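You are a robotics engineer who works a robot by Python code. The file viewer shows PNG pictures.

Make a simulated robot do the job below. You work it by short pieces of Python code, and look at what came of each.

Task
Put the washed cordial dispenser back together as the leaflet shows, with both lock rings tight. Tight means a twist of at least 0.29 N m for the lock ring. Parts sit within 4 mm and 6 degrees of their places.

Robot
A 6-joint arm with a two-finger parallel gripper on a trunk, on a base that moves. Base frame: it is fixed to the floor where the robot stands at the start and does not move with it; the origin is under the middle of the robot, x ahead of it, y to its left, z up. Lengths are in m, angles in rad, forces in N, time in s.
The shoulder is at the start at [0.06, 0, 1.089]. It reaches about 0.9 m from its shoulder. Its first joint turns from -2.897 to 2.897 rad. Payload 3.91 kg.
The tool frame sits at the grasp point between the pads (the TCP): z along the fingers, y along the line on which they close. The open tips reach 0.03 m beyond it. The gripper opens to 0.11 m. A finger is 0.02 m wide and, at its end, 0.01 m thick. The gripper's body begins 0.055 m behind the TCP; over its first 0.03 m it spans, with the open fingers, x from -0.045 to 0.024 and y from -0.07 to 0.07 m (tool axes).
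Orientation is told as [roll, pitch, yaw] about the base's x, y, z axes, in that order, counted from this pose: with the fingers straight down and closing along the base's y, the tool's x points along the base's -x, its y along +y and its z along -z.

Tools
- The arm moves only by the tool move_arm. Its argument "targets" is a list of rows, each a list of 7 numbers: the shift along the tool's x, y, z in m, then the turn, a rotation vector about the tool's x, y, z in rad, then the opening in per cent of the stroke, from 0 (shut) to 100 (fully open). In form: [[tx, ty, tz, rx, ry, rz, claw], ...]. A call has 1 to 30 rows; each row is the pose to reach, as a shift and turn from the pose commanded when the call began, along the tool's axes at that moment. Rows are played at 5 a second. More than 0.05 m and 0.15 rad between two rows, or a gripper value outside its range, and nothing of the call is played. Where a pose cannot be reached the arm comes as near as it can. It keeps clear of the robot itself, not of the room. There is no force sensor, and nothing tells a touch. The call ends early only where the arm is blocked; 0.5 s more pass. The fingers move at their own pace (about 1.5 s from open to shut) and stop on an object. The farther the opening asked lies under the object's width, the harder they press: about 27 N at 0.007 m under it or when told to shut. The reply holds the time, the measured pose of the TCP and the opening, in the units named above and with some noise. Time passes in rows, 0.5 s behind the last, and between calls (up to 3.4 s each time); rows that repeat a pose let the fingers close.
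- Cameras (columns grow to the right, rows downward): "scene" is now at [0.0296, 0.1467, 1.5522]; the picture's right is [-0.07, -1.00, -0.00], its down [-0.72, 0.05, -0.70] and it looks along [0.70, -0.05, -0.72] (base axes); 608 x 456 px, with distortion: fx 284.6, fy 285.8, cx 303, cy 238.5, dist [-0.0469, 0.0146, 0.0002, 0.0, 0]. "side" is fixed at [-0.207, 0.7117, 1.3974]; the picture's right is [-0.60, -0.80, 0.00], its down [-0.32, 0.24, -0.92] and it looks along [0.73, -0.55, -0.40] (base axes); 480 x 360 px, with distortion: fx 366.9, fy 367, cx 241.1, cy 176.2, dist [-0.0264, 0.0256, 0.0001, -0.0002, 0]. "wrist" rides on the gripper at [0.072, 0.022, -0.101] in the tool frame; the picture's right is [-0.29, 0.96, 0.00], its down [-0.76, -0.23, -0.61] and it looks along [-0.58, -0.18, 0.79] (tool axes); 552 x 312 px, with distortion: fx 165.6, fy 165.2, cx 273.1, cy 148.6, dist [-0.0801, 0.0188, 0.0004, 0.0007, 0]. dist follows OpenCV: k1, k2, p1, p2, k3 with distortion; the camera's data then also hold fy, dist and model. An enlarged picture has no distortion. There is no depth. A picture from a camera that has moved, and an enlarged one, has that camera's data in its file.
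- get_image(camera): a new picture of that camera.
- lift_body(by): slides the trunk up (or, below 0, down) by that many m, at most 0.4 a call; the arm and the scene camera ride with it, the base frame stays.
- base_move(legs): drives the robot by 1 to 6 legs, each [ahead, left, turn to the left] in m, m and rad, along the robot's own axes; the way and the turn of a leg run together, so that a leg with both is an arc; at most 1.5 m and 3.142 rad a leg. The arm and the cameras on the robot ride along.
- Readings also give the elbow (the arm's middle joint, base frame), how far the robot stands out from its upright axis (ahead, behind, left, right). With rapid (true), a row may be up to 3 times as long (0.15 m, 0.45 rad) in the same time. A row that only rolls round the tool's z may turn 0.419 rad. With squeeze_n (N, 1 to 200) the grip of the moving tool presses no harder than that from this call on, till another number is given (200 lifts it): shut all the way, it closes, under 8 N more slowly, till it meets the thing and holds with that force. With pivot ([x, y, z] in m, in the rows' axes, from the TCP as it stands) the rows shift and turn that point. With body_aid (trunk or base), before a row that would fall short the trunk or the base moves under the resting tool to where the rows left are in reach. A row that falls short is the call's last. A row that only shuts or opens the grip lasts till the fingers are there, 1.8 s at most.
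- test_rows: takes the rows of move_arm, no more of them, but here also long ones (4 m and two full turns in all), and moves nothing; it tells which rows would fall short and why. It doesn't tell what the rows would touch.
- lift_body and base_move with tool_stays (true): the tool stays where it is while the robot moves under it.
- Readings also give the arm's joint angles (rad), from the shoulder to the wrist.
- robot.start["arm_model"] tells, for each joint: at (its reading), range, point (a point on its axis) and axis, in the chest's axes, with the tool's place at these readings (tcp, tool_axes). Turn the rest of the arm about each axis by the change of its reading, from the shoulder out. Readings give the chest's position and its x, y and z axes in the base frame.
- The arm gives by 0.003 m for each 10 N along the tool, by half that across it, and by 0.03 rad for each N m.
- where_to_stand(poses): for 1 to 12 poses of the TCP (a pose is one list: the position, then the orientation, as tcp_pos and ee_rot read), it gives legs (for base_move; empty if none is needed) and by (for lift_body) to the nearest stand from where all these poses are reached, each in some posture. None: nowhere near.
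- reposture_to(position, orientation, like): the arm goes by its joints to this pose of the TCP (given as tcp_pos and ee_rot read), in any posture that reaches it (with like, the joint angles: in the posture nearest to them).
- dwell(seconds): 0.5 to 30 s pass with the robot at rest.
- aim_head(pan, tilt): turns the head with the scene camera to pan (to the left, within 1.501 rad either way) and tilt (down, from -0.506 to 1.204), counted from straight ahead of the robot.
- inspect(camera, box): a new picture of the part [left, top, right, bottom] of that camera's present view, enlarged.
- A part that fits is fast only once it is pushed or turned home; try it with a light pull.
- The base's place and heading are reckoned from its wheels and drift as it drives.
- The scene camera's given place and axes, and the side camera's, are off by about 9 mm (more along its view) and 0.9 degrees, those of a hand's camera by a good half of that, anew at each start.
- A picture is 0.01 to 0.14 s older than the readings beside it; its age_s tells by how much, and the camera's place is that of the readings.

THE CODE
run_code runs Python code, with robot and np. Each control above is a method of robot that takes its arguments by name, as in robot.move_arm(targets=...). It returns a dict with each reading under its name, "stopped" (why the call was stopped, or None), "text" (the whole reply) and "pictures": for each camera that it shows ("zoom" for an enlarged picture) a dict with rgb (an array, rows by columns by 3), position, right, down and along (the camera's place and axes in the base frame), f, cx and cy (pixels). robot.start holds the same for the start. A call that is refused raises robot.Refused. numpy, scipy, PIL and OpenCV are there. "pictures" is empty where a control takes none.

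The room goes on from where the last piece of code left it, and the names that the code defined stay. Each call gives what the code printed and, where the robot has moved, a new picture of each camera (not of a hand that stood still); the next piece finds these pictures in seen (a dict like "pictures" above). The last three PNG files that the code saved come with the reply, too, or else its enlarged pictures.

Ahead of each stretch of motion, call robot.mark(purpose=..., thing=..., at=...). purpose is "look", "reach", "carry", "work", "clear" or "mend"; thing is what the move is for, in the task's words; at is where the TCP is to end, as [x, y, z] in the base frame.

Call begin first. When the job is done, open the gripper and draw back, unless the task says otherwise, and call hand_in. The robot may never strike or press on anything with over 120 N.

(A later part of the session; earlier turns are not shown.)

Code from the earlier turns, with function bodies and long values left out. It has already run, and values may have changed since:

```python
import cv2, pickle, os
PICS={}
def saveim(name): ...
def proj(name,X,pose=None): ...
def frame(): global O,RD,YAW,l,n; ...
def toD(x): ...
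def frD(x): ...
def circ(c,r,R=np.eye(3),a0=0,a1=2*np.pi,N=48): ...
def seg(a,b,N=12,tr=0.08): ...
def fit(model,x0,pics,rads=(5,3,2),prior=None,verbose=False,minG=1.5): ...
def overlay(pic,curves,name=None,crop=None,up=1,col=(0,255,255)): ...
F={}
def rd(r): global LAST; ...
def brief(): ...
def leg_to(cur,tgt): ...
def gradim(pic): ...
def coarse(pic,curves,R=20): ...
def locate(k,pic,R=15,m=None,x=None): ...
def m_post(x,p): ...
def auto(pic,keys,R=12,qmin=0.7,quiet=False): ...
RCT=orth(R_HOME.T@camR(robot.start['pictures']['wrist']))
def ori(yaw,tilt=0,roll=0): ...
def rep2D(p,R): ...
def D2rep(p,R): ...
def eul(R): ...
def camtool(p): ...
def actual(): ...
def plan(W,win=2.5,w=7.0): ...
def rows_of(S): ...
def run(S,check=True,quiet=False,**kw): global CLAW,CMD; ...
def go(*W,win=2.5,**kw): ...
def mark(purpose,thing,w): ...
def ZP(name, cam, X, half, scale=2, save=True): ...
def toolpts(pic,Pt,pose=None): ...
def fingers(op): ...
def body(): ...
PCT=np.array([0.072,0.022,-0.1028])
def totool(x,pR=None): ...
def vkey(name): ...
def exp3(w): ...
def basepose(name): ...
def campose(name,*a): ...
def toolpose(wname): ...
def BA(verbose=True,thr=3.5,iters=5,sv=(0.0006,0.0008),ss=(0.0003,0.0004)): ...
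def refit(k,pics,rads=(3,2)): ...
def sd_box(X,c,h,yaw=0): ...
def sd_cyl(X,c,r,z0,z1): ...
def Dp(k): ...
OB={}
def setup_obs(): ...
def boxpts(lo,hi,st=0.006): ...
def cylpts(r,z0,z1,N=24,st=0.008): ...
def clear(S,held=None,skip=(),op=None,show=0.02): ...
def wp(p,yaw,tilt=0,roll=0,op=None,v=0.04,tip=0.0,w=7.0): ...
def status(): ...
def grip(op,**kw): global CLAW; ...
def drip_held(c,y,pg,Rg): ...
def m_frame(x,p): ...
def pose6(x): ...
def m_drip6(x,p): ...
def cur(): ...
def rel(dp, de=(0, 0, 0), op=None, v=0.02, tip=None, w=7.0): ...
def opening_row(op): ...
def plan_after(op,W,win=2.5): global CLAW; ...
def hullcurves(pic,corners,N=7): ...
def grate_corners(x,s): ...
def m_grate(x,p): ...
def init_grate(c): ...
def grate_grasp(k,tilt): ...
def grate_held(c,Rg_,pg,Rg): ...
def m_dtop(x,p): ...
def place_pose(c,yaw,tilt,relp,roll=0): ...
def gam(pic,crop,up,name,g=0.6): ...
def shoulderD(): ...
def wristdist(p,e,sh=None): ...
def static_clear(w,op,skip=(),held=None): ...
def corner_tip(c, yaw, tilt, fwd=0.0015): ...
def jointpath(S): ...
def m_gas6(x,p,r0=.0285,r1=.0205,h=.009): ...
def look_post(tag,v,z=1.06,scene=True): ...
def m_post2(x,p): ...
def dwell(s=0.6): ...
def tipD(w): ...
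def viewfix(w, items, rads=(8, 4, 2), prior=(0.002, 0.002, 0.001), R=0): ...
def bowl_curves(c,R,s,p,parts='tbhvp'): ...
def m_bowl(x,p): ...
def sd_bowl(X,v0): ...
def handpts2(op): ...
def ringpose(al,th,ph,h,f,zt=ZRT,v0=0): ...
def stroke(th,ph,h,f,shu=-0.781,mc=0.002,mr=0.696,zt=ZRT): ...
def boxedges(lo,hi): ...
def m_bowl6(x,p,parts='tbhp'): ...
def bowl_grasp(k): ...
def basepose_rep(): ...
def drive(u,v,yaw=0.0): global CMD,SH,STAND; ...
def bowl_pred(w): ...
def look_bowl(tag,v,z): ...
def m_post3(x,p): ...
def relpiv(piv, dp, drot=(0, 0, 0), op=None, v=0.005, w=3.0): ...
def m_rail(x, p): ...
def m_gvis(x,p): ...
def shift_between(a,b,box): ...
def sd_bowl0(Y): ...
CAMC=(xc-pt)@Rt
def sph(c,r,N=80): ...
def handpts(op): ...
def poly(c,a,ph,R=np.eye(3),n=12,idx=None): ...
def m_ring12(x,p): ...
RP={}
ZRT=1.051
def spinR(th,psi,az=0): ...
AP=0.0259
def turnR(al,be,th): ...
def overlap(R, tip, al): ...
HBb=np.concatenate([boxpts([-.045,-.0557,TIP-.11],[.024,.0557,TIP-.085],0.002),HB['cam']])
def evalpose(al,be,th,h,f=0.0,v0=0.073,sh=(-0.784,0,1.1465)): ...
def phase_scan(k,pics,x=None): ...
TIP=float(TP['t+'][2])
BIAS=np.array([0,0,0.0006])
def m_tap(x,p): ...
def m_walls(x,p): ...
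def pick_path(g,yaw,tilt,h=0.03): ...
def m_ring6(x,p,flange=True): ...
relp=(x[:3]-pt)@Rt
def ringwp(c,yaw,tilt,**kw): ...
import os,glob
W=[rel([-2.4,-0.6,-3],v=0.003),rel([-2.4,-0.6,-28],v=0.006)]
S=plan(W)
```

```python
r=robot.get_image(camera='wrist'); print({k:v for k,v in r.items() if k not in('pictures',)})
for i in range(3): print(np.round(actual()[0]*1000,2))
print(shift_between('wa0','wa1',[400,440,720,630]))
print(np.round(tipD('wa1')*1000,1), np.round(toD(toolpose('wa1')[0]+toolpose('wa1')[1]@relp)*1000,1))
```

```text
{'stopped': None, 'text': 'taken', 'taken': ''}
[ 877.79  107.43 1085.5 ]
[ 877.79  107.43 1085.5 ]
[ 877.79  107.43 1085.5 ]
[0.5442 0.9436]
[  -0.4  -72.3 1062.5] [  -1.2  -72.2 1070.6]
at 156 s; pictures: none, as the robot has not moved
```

```python
S=plan([rel([0.3,-0.3,-12],v=0.004)]); clear(S,skip=('posts',),op=0.052)
run(S)
look_post('a2',-0.073,1.06)
print(shift_between('wa0','wa2',[400,440,720,630]))
print(np.round(toD(toolpose('wa2')[0]+toolpose('wa2')[1]@relp)*1000,1))
for n in ['wa2','da2']: saveim(n)
```

```text
rows 6 near: {'body-setR': (np.float64(5.0), 5)}
t 157.5 stop None tipD [  -0.5  -73.2 1048.8] eul [-0.28 30.15  0.15] cam-cmd [0.4 0.9 1.4] read-cmd [-1.5  0.7  3.1] deg [ 0.13 -0.15 -0.2 ] open 0.0518 q [0.112, 1.241, 0.0, 0.367, 0.068, 1.007, -0.127] trunk 0.003
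[ -23.3393 -110.9828]
[  -1.2  -73.  1056.8]
at 158 s; pictures: scene, wrist, side, wa2.png, da2.png
```

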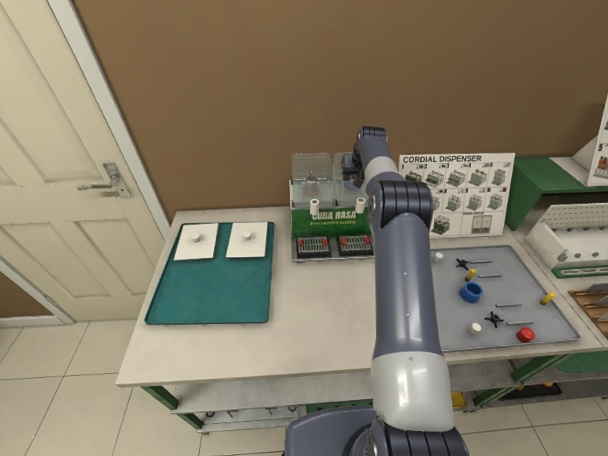

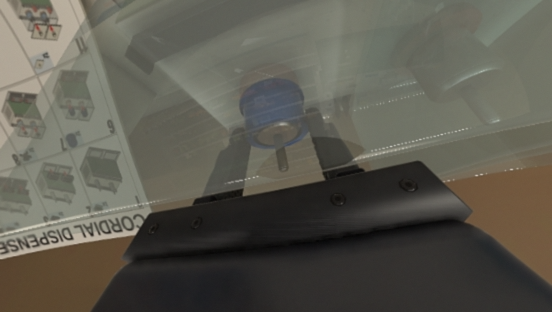

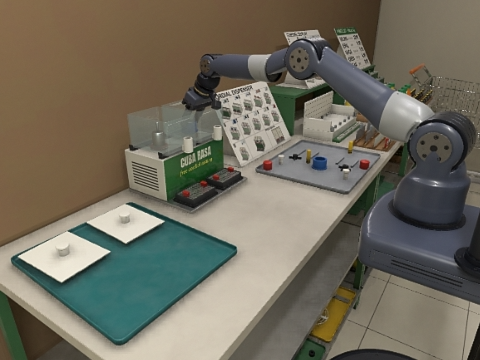

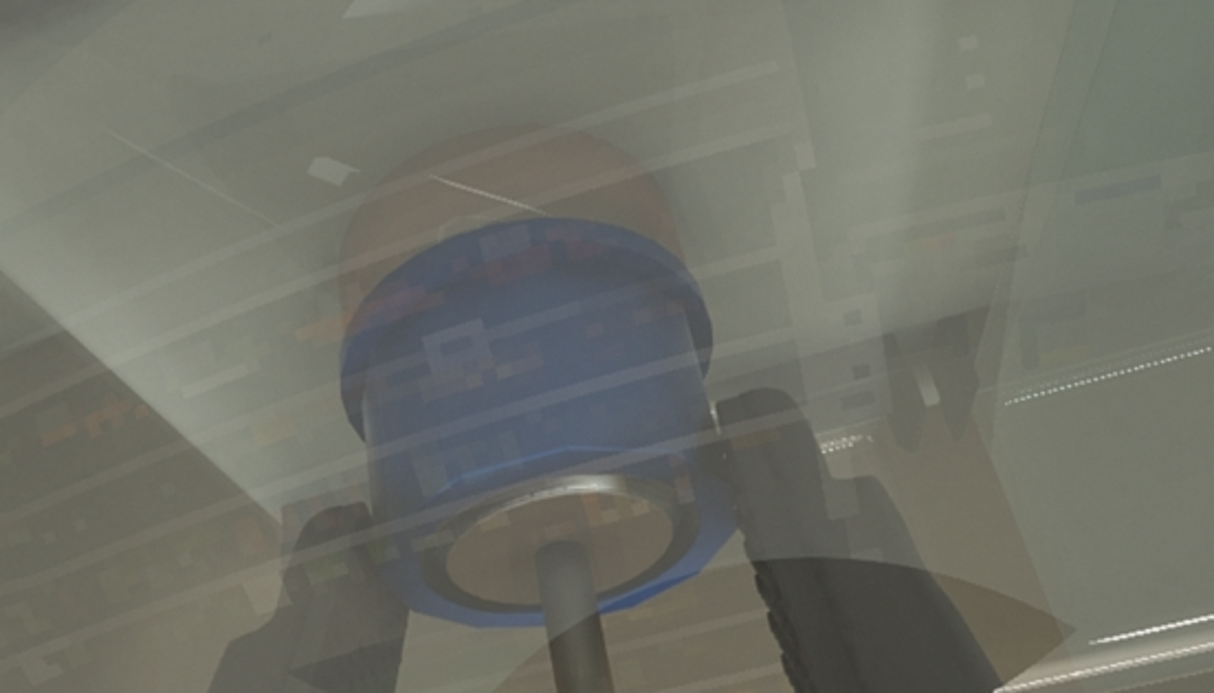

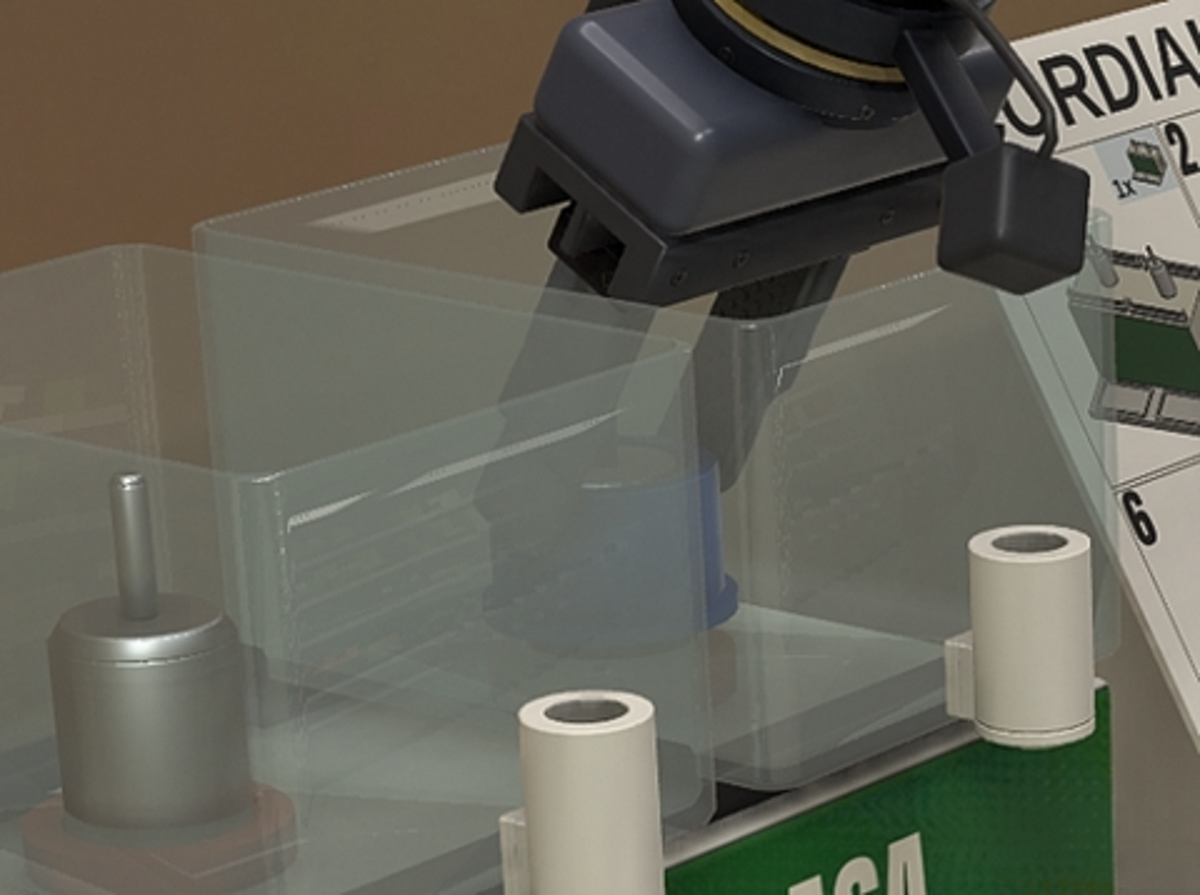

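```python
def track(a,b,box,rad=80):
    s=PICS[a]['scale']; x0,y0,x1,y1=[int(v/s) for v in box]
    A=cv2.cvtColor(PICS[a]['rgb'],cv2.COLOR_RGB2GRAY).astype(np.float32)[y0:y1,x0:x1]; B=cv2.cvtColor(PICS[b]['rgb'],cv2.COLOR_RGB2GRAY).astype(np.float32)
    r=cv2.matchTemplate(B,A,cv2.TM_CCOEFF_NORMED); m=np.zeros_like(r); R=int(rad/s); m[max(0,y0-R):y0+R,max(0,x0-R):x0+R]=1; _,_,_,loc=cv2.minMaxLoc(r*m)
    M=np.array([[1,0,loc[0]],[0,1,loc[1]]],np.float32); _,M=cv2.findTransformECC(A,B,M,cv2.MOTION_TRANSLATION,(3,100,1e-6),None,3); return (M[:,2]-[x0,y0])*s
X=np.array([-0.045,-0.03,1.125]); g=proj('da2',frD(X+[0,0,-0.001])[None])-proj('da2',frD(X)[None]); print('px per mm down',g)
print(track('da1','da2',[540,60,720,220]))
S=plan([rel([0.3,-0.2,-5],v=0.003)]); clear(S,skip=('posts',),op=0.052)
run(S)
look_post('a3',-0.073,1.06)
print(track('da2','da3',[545,110,725,270]))
for n in ['wa3','da3']: saveim(n)
```

```text
px per mm down [[0.2684 4.5632]]
[ 5.024 54.93 ]
rows 4 near: {'body-setR': (np.float64(4.8), 3)}
t 158.5 stop None tipD [  -0.8  -72.1 1049.7] eul [-0.29 30.57 -0.09] cam-cmd [-0.4  2.3  7.2] read-cmd [-1.7  1.1  7.8] deg [-0.08 -0.57 -0.34] open 0.0518 q [0.11, 1.244, 0.0, 0.363, 0.063, 1.004, -0.126] trunk 0.003
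[1.9561 2.1612]
at 158 s; pictures: scene, wrist, side, wa3.png, da3.png
```

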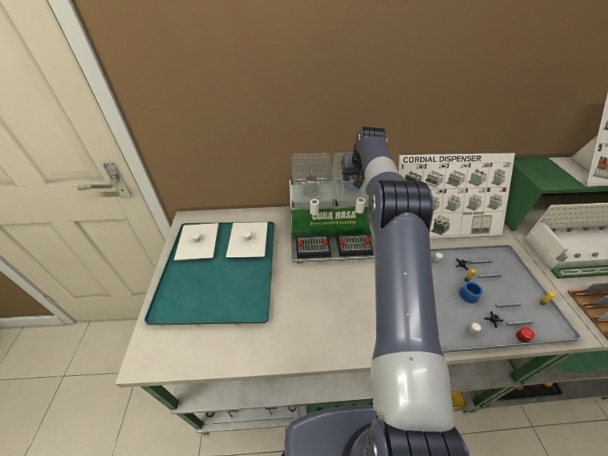

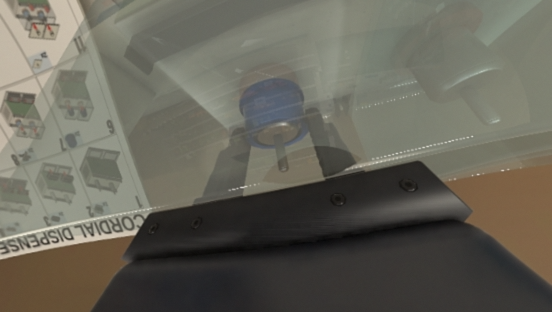

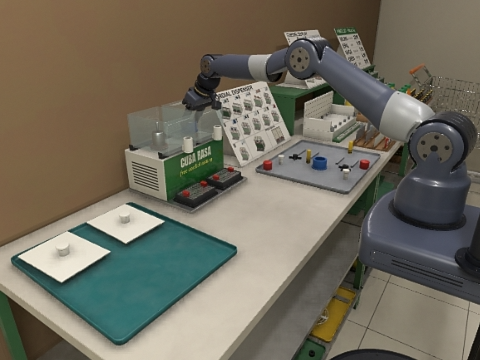

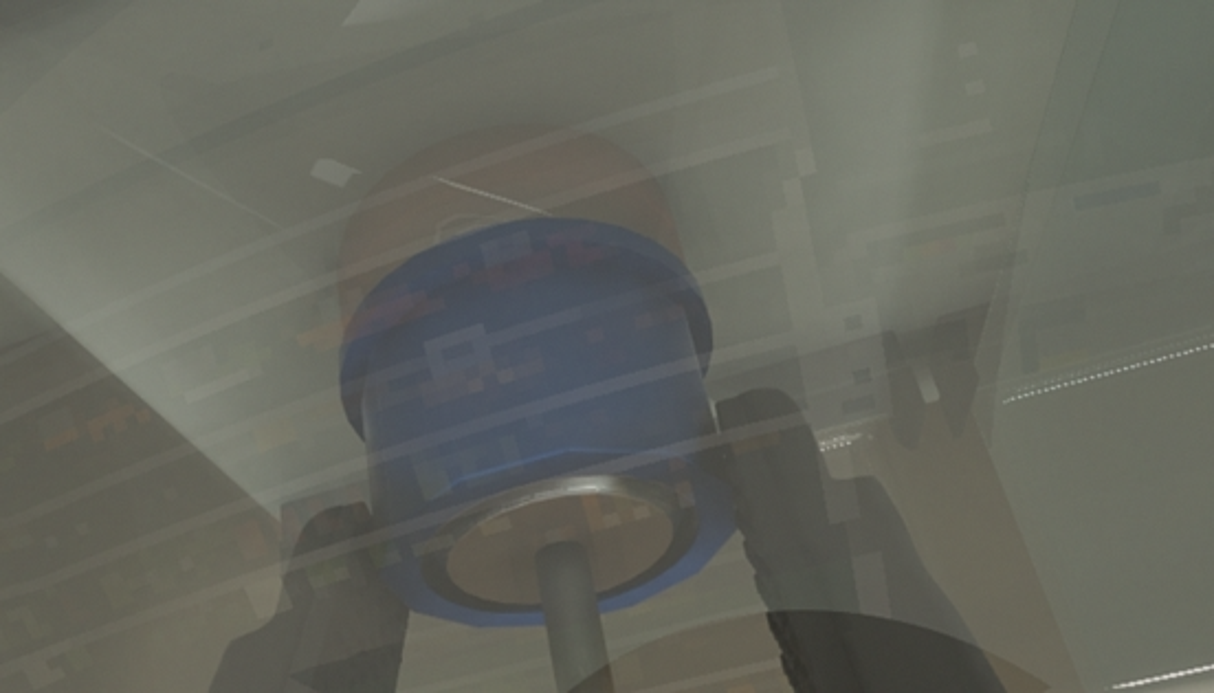

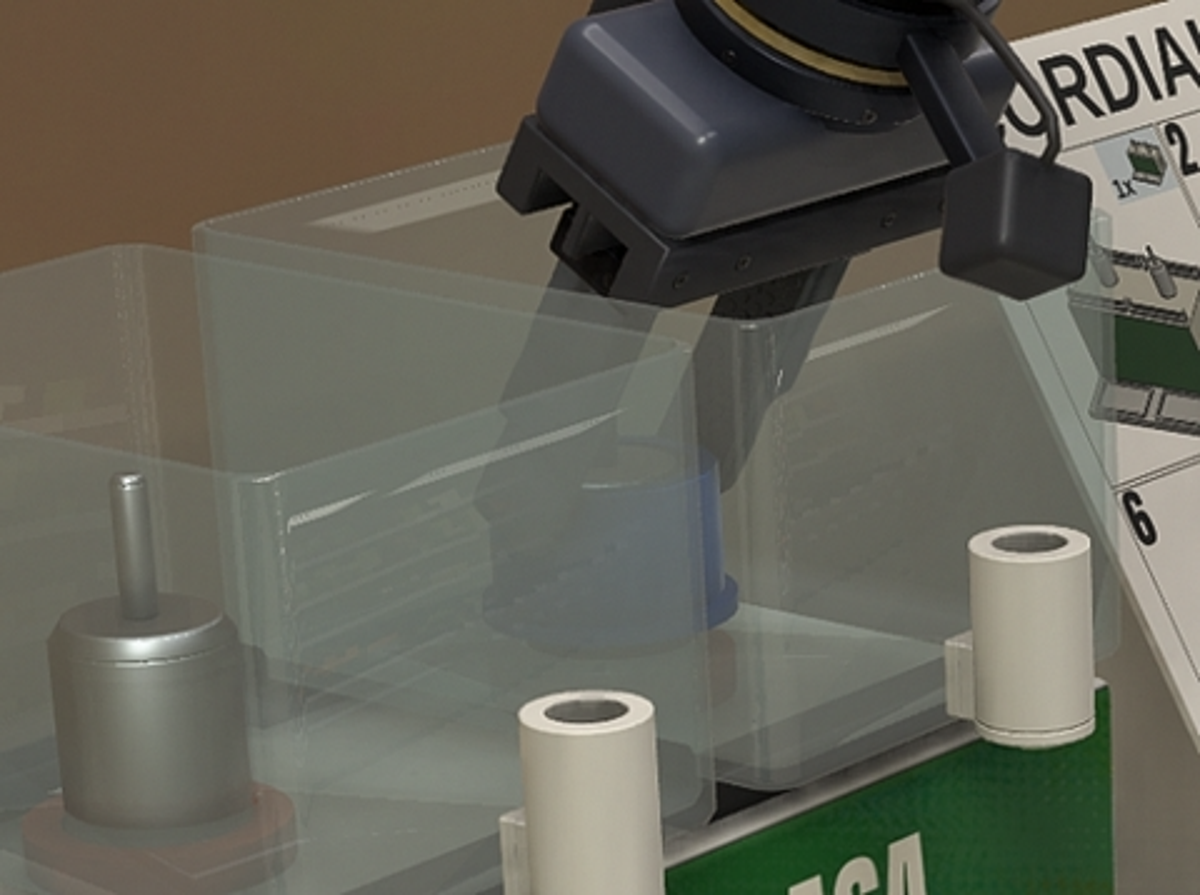

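```python
print(CAMC, PCT, np.round(RCT,3)); print(HBb.min(0),HBb.max(0))
print({k:v for k,v in LAST.items() if 'stand' in k or 'out' in k})
ZP('dh','side',[-0.06,-0.073,1.115],40,2.5,save=False); ZP('sh','scene',[-0.06,-0.073,1.115],51,2,save=False)
pT,RT=toolpose('wa3')
def boxedges(c,R,h,n=12):
    E=[]
    for ax in range(3):
        o=[i for i in range(3) if i!=ax]
        for s1 in(-1,1):
            for s2 in (-1,1):
                X=np.zeros((n,3)); X[:,ax]=np.linspace(-1,1,n)*h[ax]; X[:,o[0]]=s1*h[o[0]]; X[:,o[1]]=s2*h[o[1]]; E.append(c+X@R.T)
    return E
cv=boxedges(CAMC,RCT,[.0125]*3)+boxedges(np.array([-.0105,0,TIP-.085-.0185]),np.eye(3),[.0345,.0557,.0185],30)
cw=[pT+c@RT.T for c in cv]
overlay('dh',cw,'o1'); overlay('sh',cw,'o2')
```

```text
[ 0.0804  0.0243 -0.1208] [ 0.072   0.022  -0.1028] [[-0.29  -0.76  -0.582]
 [ 0.957 -0.23  -0.177]
 [ 0.    -0.608  0.794]]
[-0.045  -0.0557 -0.1396] [ 0.0993  0.0557 -0.0586]
{"joints allow a turn about the tool's z of": [3.142, -2.793], 'stands out': [0.854, 0.296, 0.296, 0.296], 'stand': 3}
at 158 s; pictures: o1.png, o2.png
```

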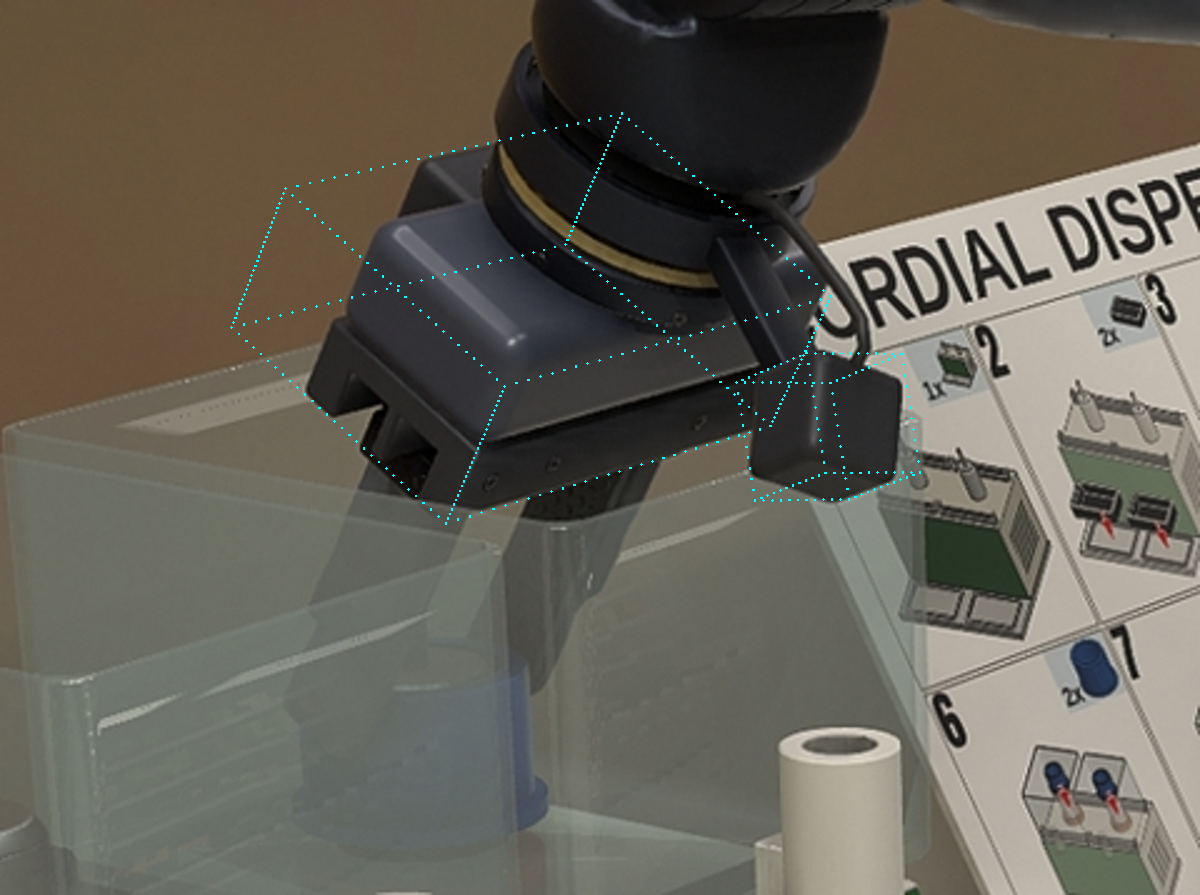

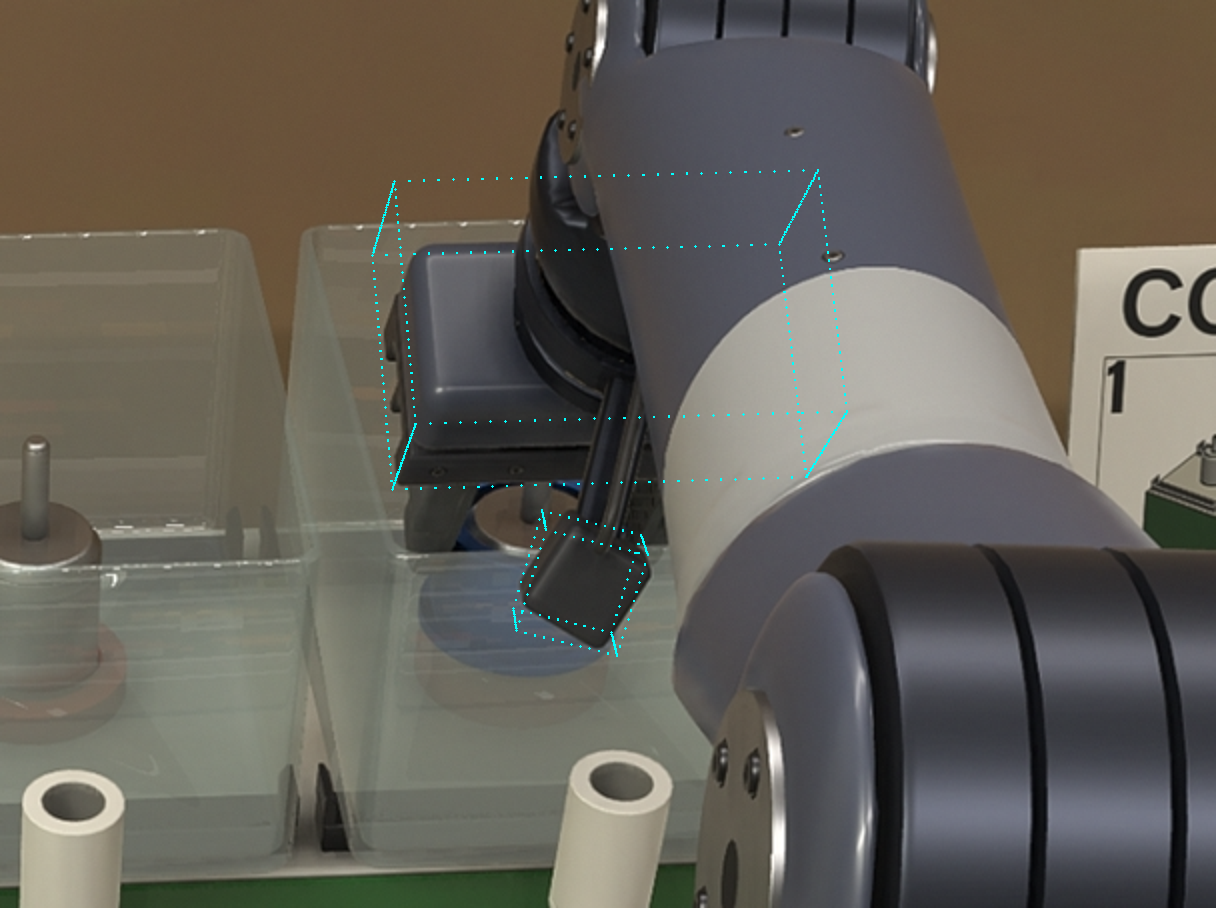

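```python
HB2=np.concatenate([boxpts([-.024,-.0557,TIP-.122],[.024,.0557,TIP-.085],0.002),boxpts([-.045,-.03,TIP-.13],[-.024,.03,TIP-.085],0.003)])
HC2=sph(CAMC,0.019)
def strokepose(al,be,th,h,zr,v0,f=0.0):
    R=turnR(al,be,th); t=np.array([np.cos(np.radians(al)),np.sin(np.radians(al)),0])*f; ov=min(overlap(R,t,al)); t[2]-=h-ov
    return t+[0,v0,zr]-R[:,2]*TIP,R
def posecl(p,R,v0):
    o=np.array([0,v0,1.0134]); return sd_bowl0(p+HB2@R.T-o).min(),sd_bowl0(p+HC2@R.T-o).min(),np.linalg.norm(p-R[:,2]*0.205-np.array([-0.784,0.001,1.1465]))
for zr in (1.057,1.051):
  print('zr',zr)
  for al in (35,30,20,10,0,-10,-20,-30,-35):
    best=None
    for be in np.arange(-12,12.1,1.5):
        for th in (26,27,28,29,30,31):
            p,R=strokepose(al,be,th,0.006,zr,-0.073,0.001); b,c,d=posecl(p,R,-0.073)
            if d>0.6925: continue
            sc=min(b,c-0.001)
            if best is None or sc>best[0]: best=(sc,be,th,b,c,d,p+R[:,2]*TIP)
    print(al,'be',best[1],'th',best[2],'body %.1f cam %.1f reach %.4f'%(best[3]*1e3,best[4]*1e3,best[5]),'tipdepth %.1f'%((zr-best[6][2])*1e3))
```

```text
zr 1.057
35 be 9.0 th 28 body 6.1 cam 20.5 reach 0.6917 tipdepth 8.6
30 be 6.0 th 28 body 7.9 cam 23.1 reach 0.6903 tipdepth 8.1
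20 be 1.5 th 28 body 7.2 cam 26.0 reach 0.6891 tipdepth 6.7
10 be -3.0 th 27 body 6.6 cam 26.9 reach 0.6924 tipdepth 5.3
0 be 0.0 th 28 body 6.5 cam 27.5 reach 0.6896 tipdepth 2.1
-10 be 1.5 th 28 body 6.4 cam 23.7 reach 0.6895 tipdepth 5.0
-20 be -1.5 th 27 body 7.9 cam 21.3 reach 0.6924 tipdepth 6.7
-30 be -6.0 th 27 body 8.4 cam 18.4 reach 0.6919 tipdepth 8.0
-35 be -10.5 th 27 body 8.4 cam 20.5 reach 0.6923 tipdepth 8.1
zr 1.051
35 be 4.5 th 27 body 4.1 cam 18.1 reach 0.6923 tipdepth 9.6
30 be 3.0 th 27 body 3.7 cam 20.3 reach 0.6920 tipdepth 8.7
20 be 0.0 th 27 body 2.8 cam 22.6 reach 0.6916 tipdepth 7.0
10 be -3.0 th 27 body 4.0 cam 23.1 reach 0.6915 tipdepth 5.3
0 be 0.0 th 27 body 6.3 cam 24.0 reach 0.6924 tipdepth 2.2
-10 be 1.5 th 31 body 3.8 cam 19.6 reach 0.6773 tipdepth 5.0
-20 be 0.0 th 27 body 2.8 cam 16.3 reach 0.6917 tipdepth 7.0
-30 be -3.0 th 27 body 3.7 cam 13.2 reach 0.6909 tipdepth 8.7
-35 be -6.0 th 27 body 4.5 cam 15.0 reach 0.6907 tipdepth 9.2
at 158 s; pictures: none, as the robot has not moved
```

```python
def spose(al,RC,zr,th=27.7,be=None,dd=0.0):
    # commanded pose for ring angle al; RC = ring axis (commanded u,v), zr = ring top (commanded height)
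    be=(0.1*al*min(1,abs(al)/30)**2 if be is None else be); R=turnR(al,be,th); d=0.005+0.0033*(al/30)**2+dd
    t=np.array([RC[0]+0.0008,RC[1],zr-d]); return np.concatenate([t-R[:,2]*TIP,eul(R)])
def ease(n): x=np.arange(1,n+1)/n; return 0.5*x+0.5*(1-np.cos(np.pi*x))/2
def stat2(S,v0,dz=0.0015,dv=0.001):
    c=np.array([posecl(k[:3]+[0,dv,dz],ori(*k[3:]),v0) for k,cl in S]); print('rows',len(S),'body %.1f cam %.1f reach %.4f'%(c[:,0].min()*1e3,c[:,1].min()*1e3,c[:,2].max()))
RC=np.array([-0.0003,-0.0739]); p,e=cur(); k0=np.concatenate([p,e]); k1=spose(-30,RC,1.0555-0.002,th=28.2)
S=[]
for x in ease(7):
    kk=spose(-30*x,RC,1.0555-0.002,th=30+(28.2-30)*x); R=ori(*kk[3:]); t0=p+ori(*e)[:,2]*TIP; t1=k1[:3]+ori(*k1[3:])[:,2]*TIP
    kk[:3]=t0+(t1-t0)*x-R[:,2]*TIP; S.append((kk,0.0))
stat2(S,-0.073); print(np.round(S[-1][0],4))
mark('work','lock ring',dict(p=k1[:3]))
run(S)
look_post('a4',-0.073,1.06)
for n in ['wa4','da4','sa4']: saveim(n)
```

```text
rows 7 body 1.5 cam 15.8 reach 0.6866
[ -0.0121  -0.0732   1.0687 -36.2655  24.1483  15.0228]
t 160.2 stop None tipD [  -0.1  -72.2 1044.1] eul [-36.14  24.25  14.22] cam-cmd [-0.4  2.  -1. ] read-cmd [-1.2  1.5 -0.8] deg [-0.65  0.35 -0.2 ] open 0.0552 q [0.096, 1.29, 0.0, 0.269, 0.009, 1.094, 0.478] trunk 0.003
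at 160 s; pictures: scene, wrist, side, wa4.png, da4.png, sa4.png
```

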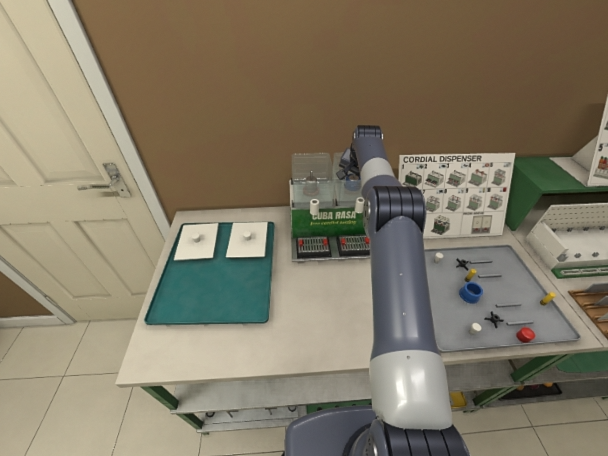

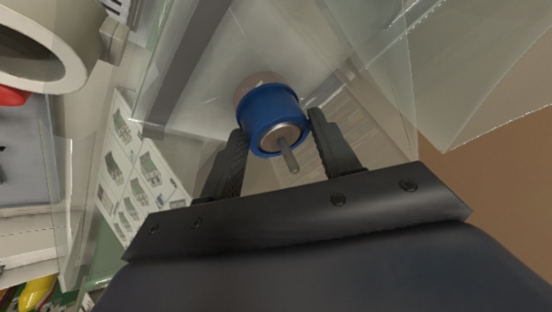

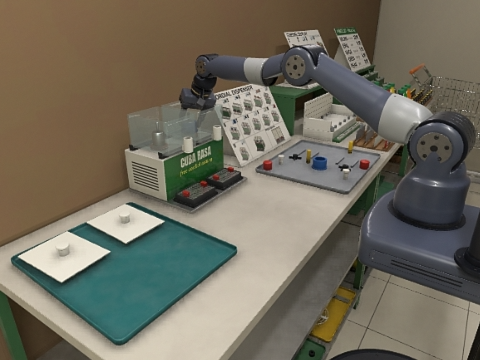

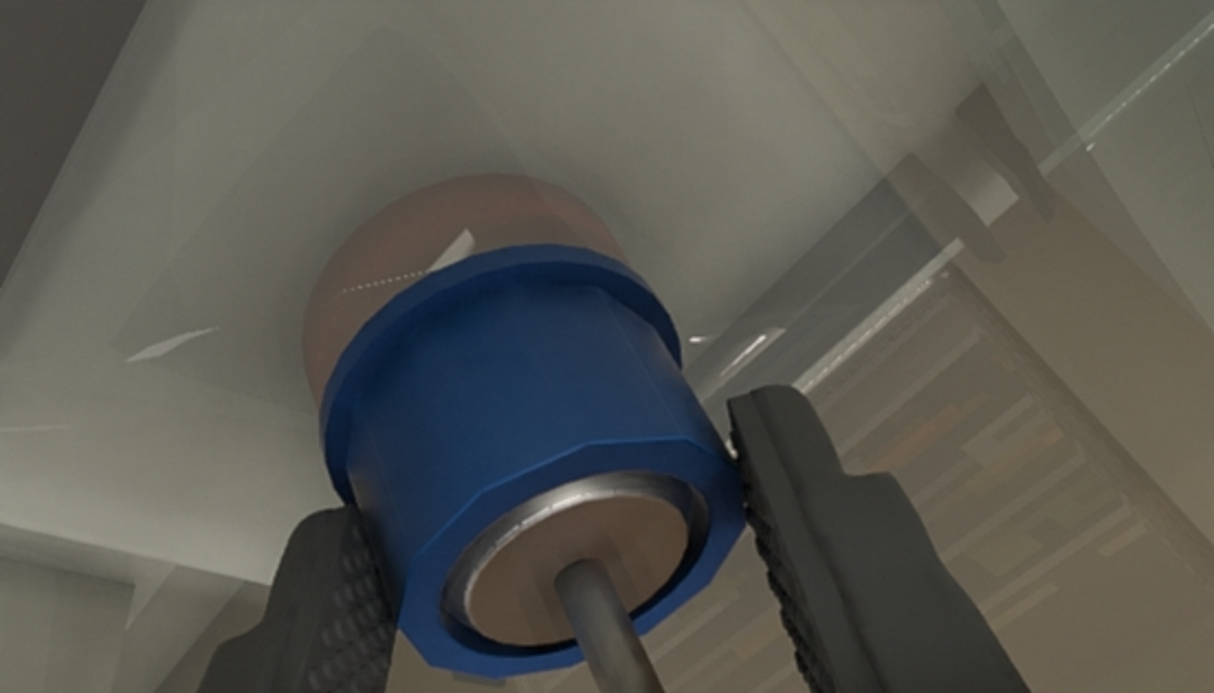

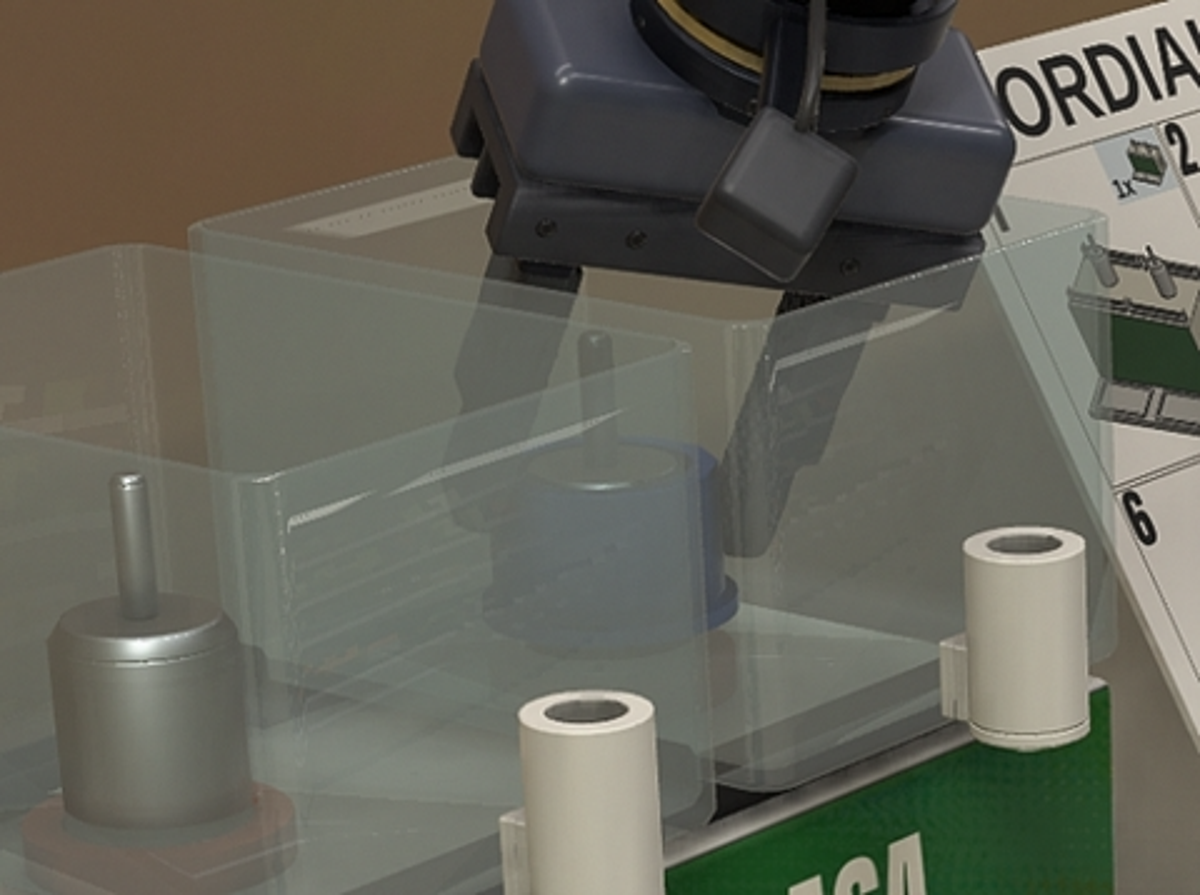

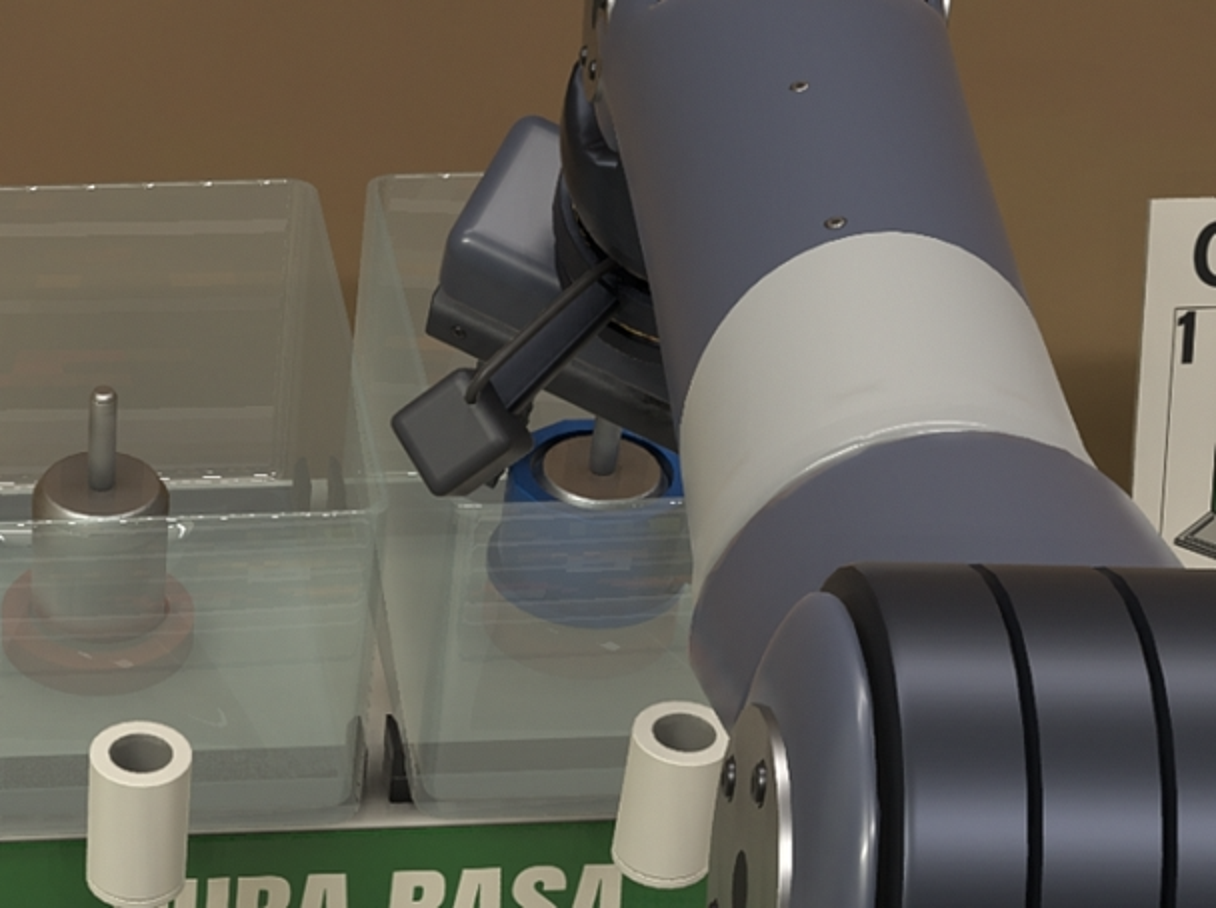

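```python
print('flange',track('da3','da4',[700,570,745,635],10), track('da2','da3',[700,570,745,635],10))
print('flange bottom',track('da3','da4',[560,620,680,665],10))
print('tap',track('da3','da4',[950,515,1100,600],20),'far corner',track('da3','da4',[180,205,260,260],20),'left tap',track('da3','da4',[505,680,670,760],20))
ZP('f4','side',[0,-0.073,1.04],14,2.5)
x=fit(m_ring12,[0,-0.073,1.056,0,0.0259],[],rads=()) if False else None
print(YAW); print(RP['riB'])
```

```text
flange [0.3171 0.7311] [-0.0534  0.0486]
flange bottom [-1.4008  0.6945]
tap [-5.276   1.5326] far corner [-3.1911 -0.0484] left tap [-0.0342  0.0308]
0.3305308965596918
[ 0.6552 -0.3126  0.8917  0.4118  0.0261]
at 160 s; pictures: f4.png
```

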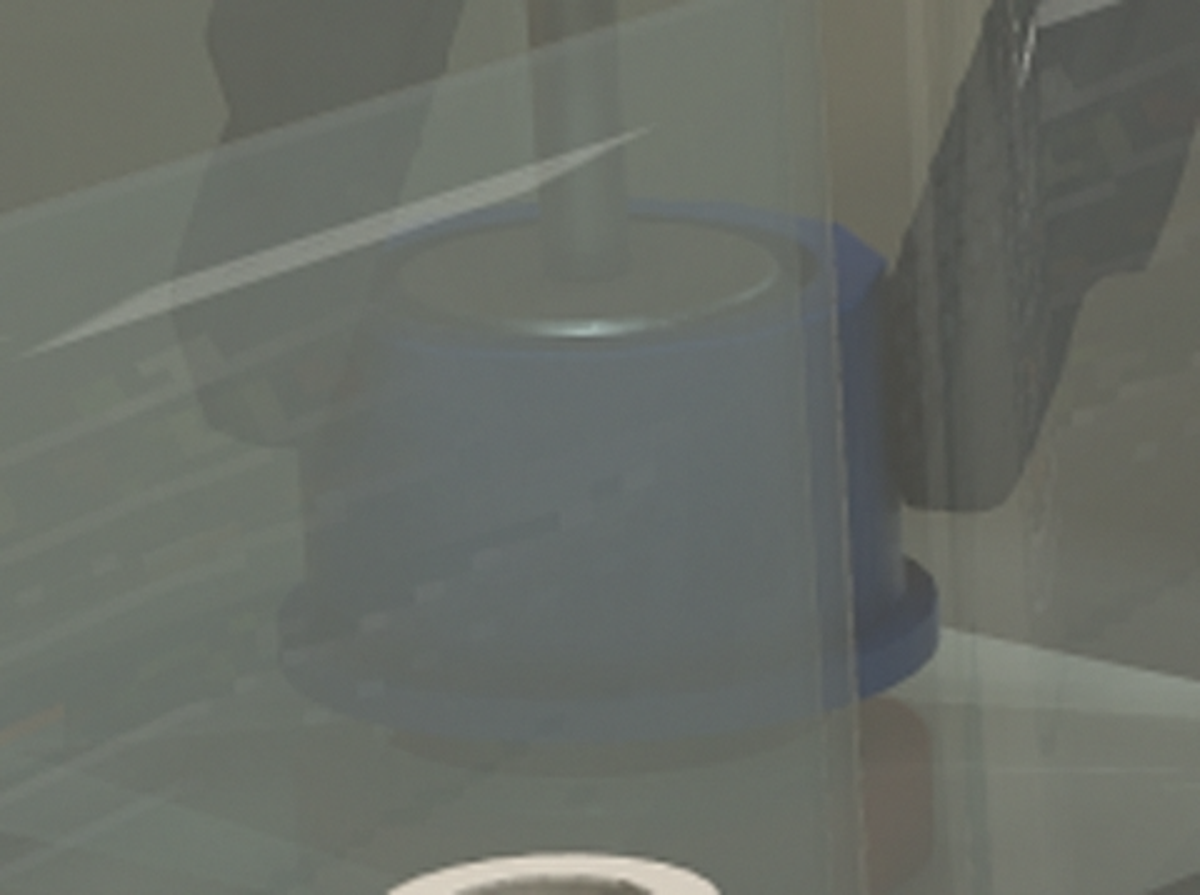

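```python
def m_top(x,p): return poly(x[:3],0.0259,x[3])+[circ(x[:3],.0205)]
def ringphase(w,c0=None,ph0=None,show=None):
    c=frD(np.array([0,-0.073,1.056]) if c0 is None else c0); best=None
    for ph in ([0,10,20] if ph0 is None else [ph0]):
        x=fit(m_top,[*c,YAW+np.radians(ph)],[w],rads=(8,5,3,2),prior=[.002,.002,.0003,1]); q=fit.q
        if best is None or q>best[0]: best=(q,x)
    q,x=best; ph=(np.degrees(x[3]-YAW)+15)%30-15
    print(w,'ring top',np.round(toD(x[:3])*1000,1),'phase %.1f q %.2f'%(ph,q))
    if show: overlay(w,m_top(x,w),show)
    return x
xa=ringphase('wa1',[0,-0.073,1.070]); xb=ringphase('wa3',show='o1'); xc=ringphase('wa4',show='o2')
```

```text
wa1 ring top [  -1.   -72.2 1070.5] phase -0.2 q 0.89
wa3 ring top [  -0.8  -72.1 1057.4] phase -0.3 q 0.89
wa4 ring top [  -0.8  -72.4 1056.9] phase -1.8 q 0.89
at 160 s; pictures: o1.png, o2.png
```

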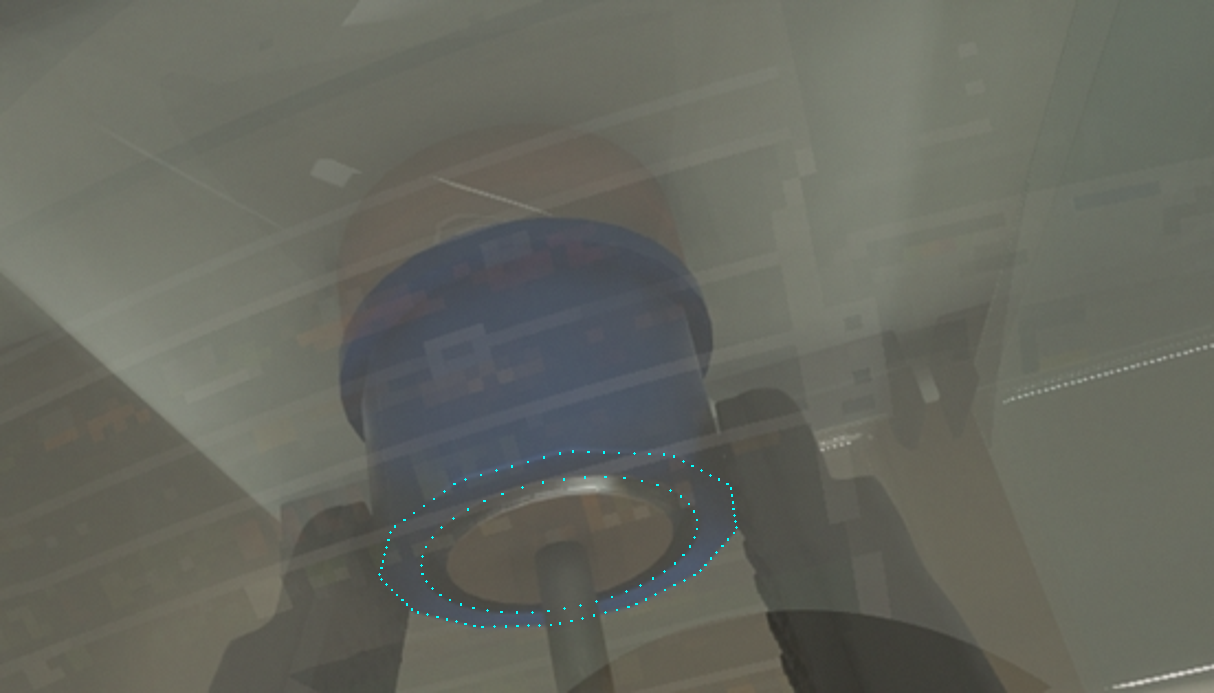

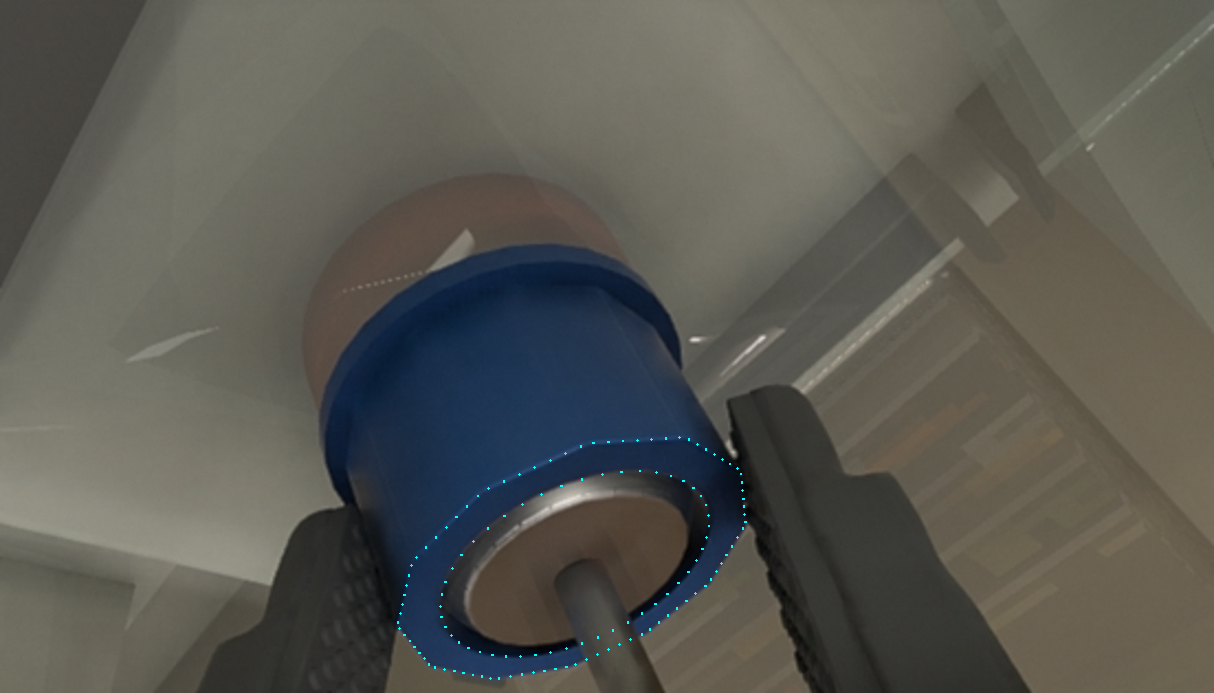

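```python
pT,RT=toolpose('wa4'); pD=toD(pT); RDt=RD.T@RT
print(np.round(np.array(posecl(pD,RDt,-0.073))*1000,1))
P_=pD+HB2@RDt.T; d=sd_bowl0(P_-[0,-0.073,1.0134]); i=d.argmin(); print(np.round(P_[i]*1000,1),np.round(HB2[i]*1000,1))
for k,cl in S: print(np.round(k[3:],1),np.round(posecl(k[:3]+[0,0.0015,-0.001],ori(*k[3:]),-0.073)[0]*1000,1))
ZP('g4','side',[-0.045,-0.012,1.115],14,2.5,save=False); ZP('h4','scene',[-0.045,-0.012,1.115],20,2,save=False)
cv=boxedges(np.array([0,0,TIP-.085-.0185]),np.eye(3),[.024,.0557,.0185],30); cw=[pT+c@RT.T for c in cv]
rim=[frD(np.array(c)) for c in ([seg(np.array([-.1045,-.008,1.1167]),np.array([.0655,-.008,1.1167]),100,0),seg(np.array([-.1045,-.011,1.1167]),np.array([.0655,-.011,1.1167]),100,0)])]
overlay('g4',cw+rim,'o1'); overlay('h4',cw+rim,'o2')
print([k for k in F.keys()])
```

```text
[  4.4  13.5 686.6]
[ -32.1  -12.7 1121. ] [ 24.   51.7 -58.4]
[-3.8 29.8  1.9] 4.7
[-9.4 29.2  4.6] 3.1
[-15.9  28.3   7.6] 1.6
[-22.5  27.2  10.4] 0.6
[-28.5  25.9  12.6] 1.7
[-33.2  24.9  14.1] 3.9
[-36.3  24.1  15. ] 4.9
['gaA', 'gaB', 'riA', 'riB', 'piA', 'piB', 'imA', 'imB', 'whA', 'whB', 'reA', 'reB', 'poL', 'poR', 'drA', 'drB', 'frL', 'frR', 'tL', 'tR']
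at 160 s; pictures: o1.png, o2.png
```

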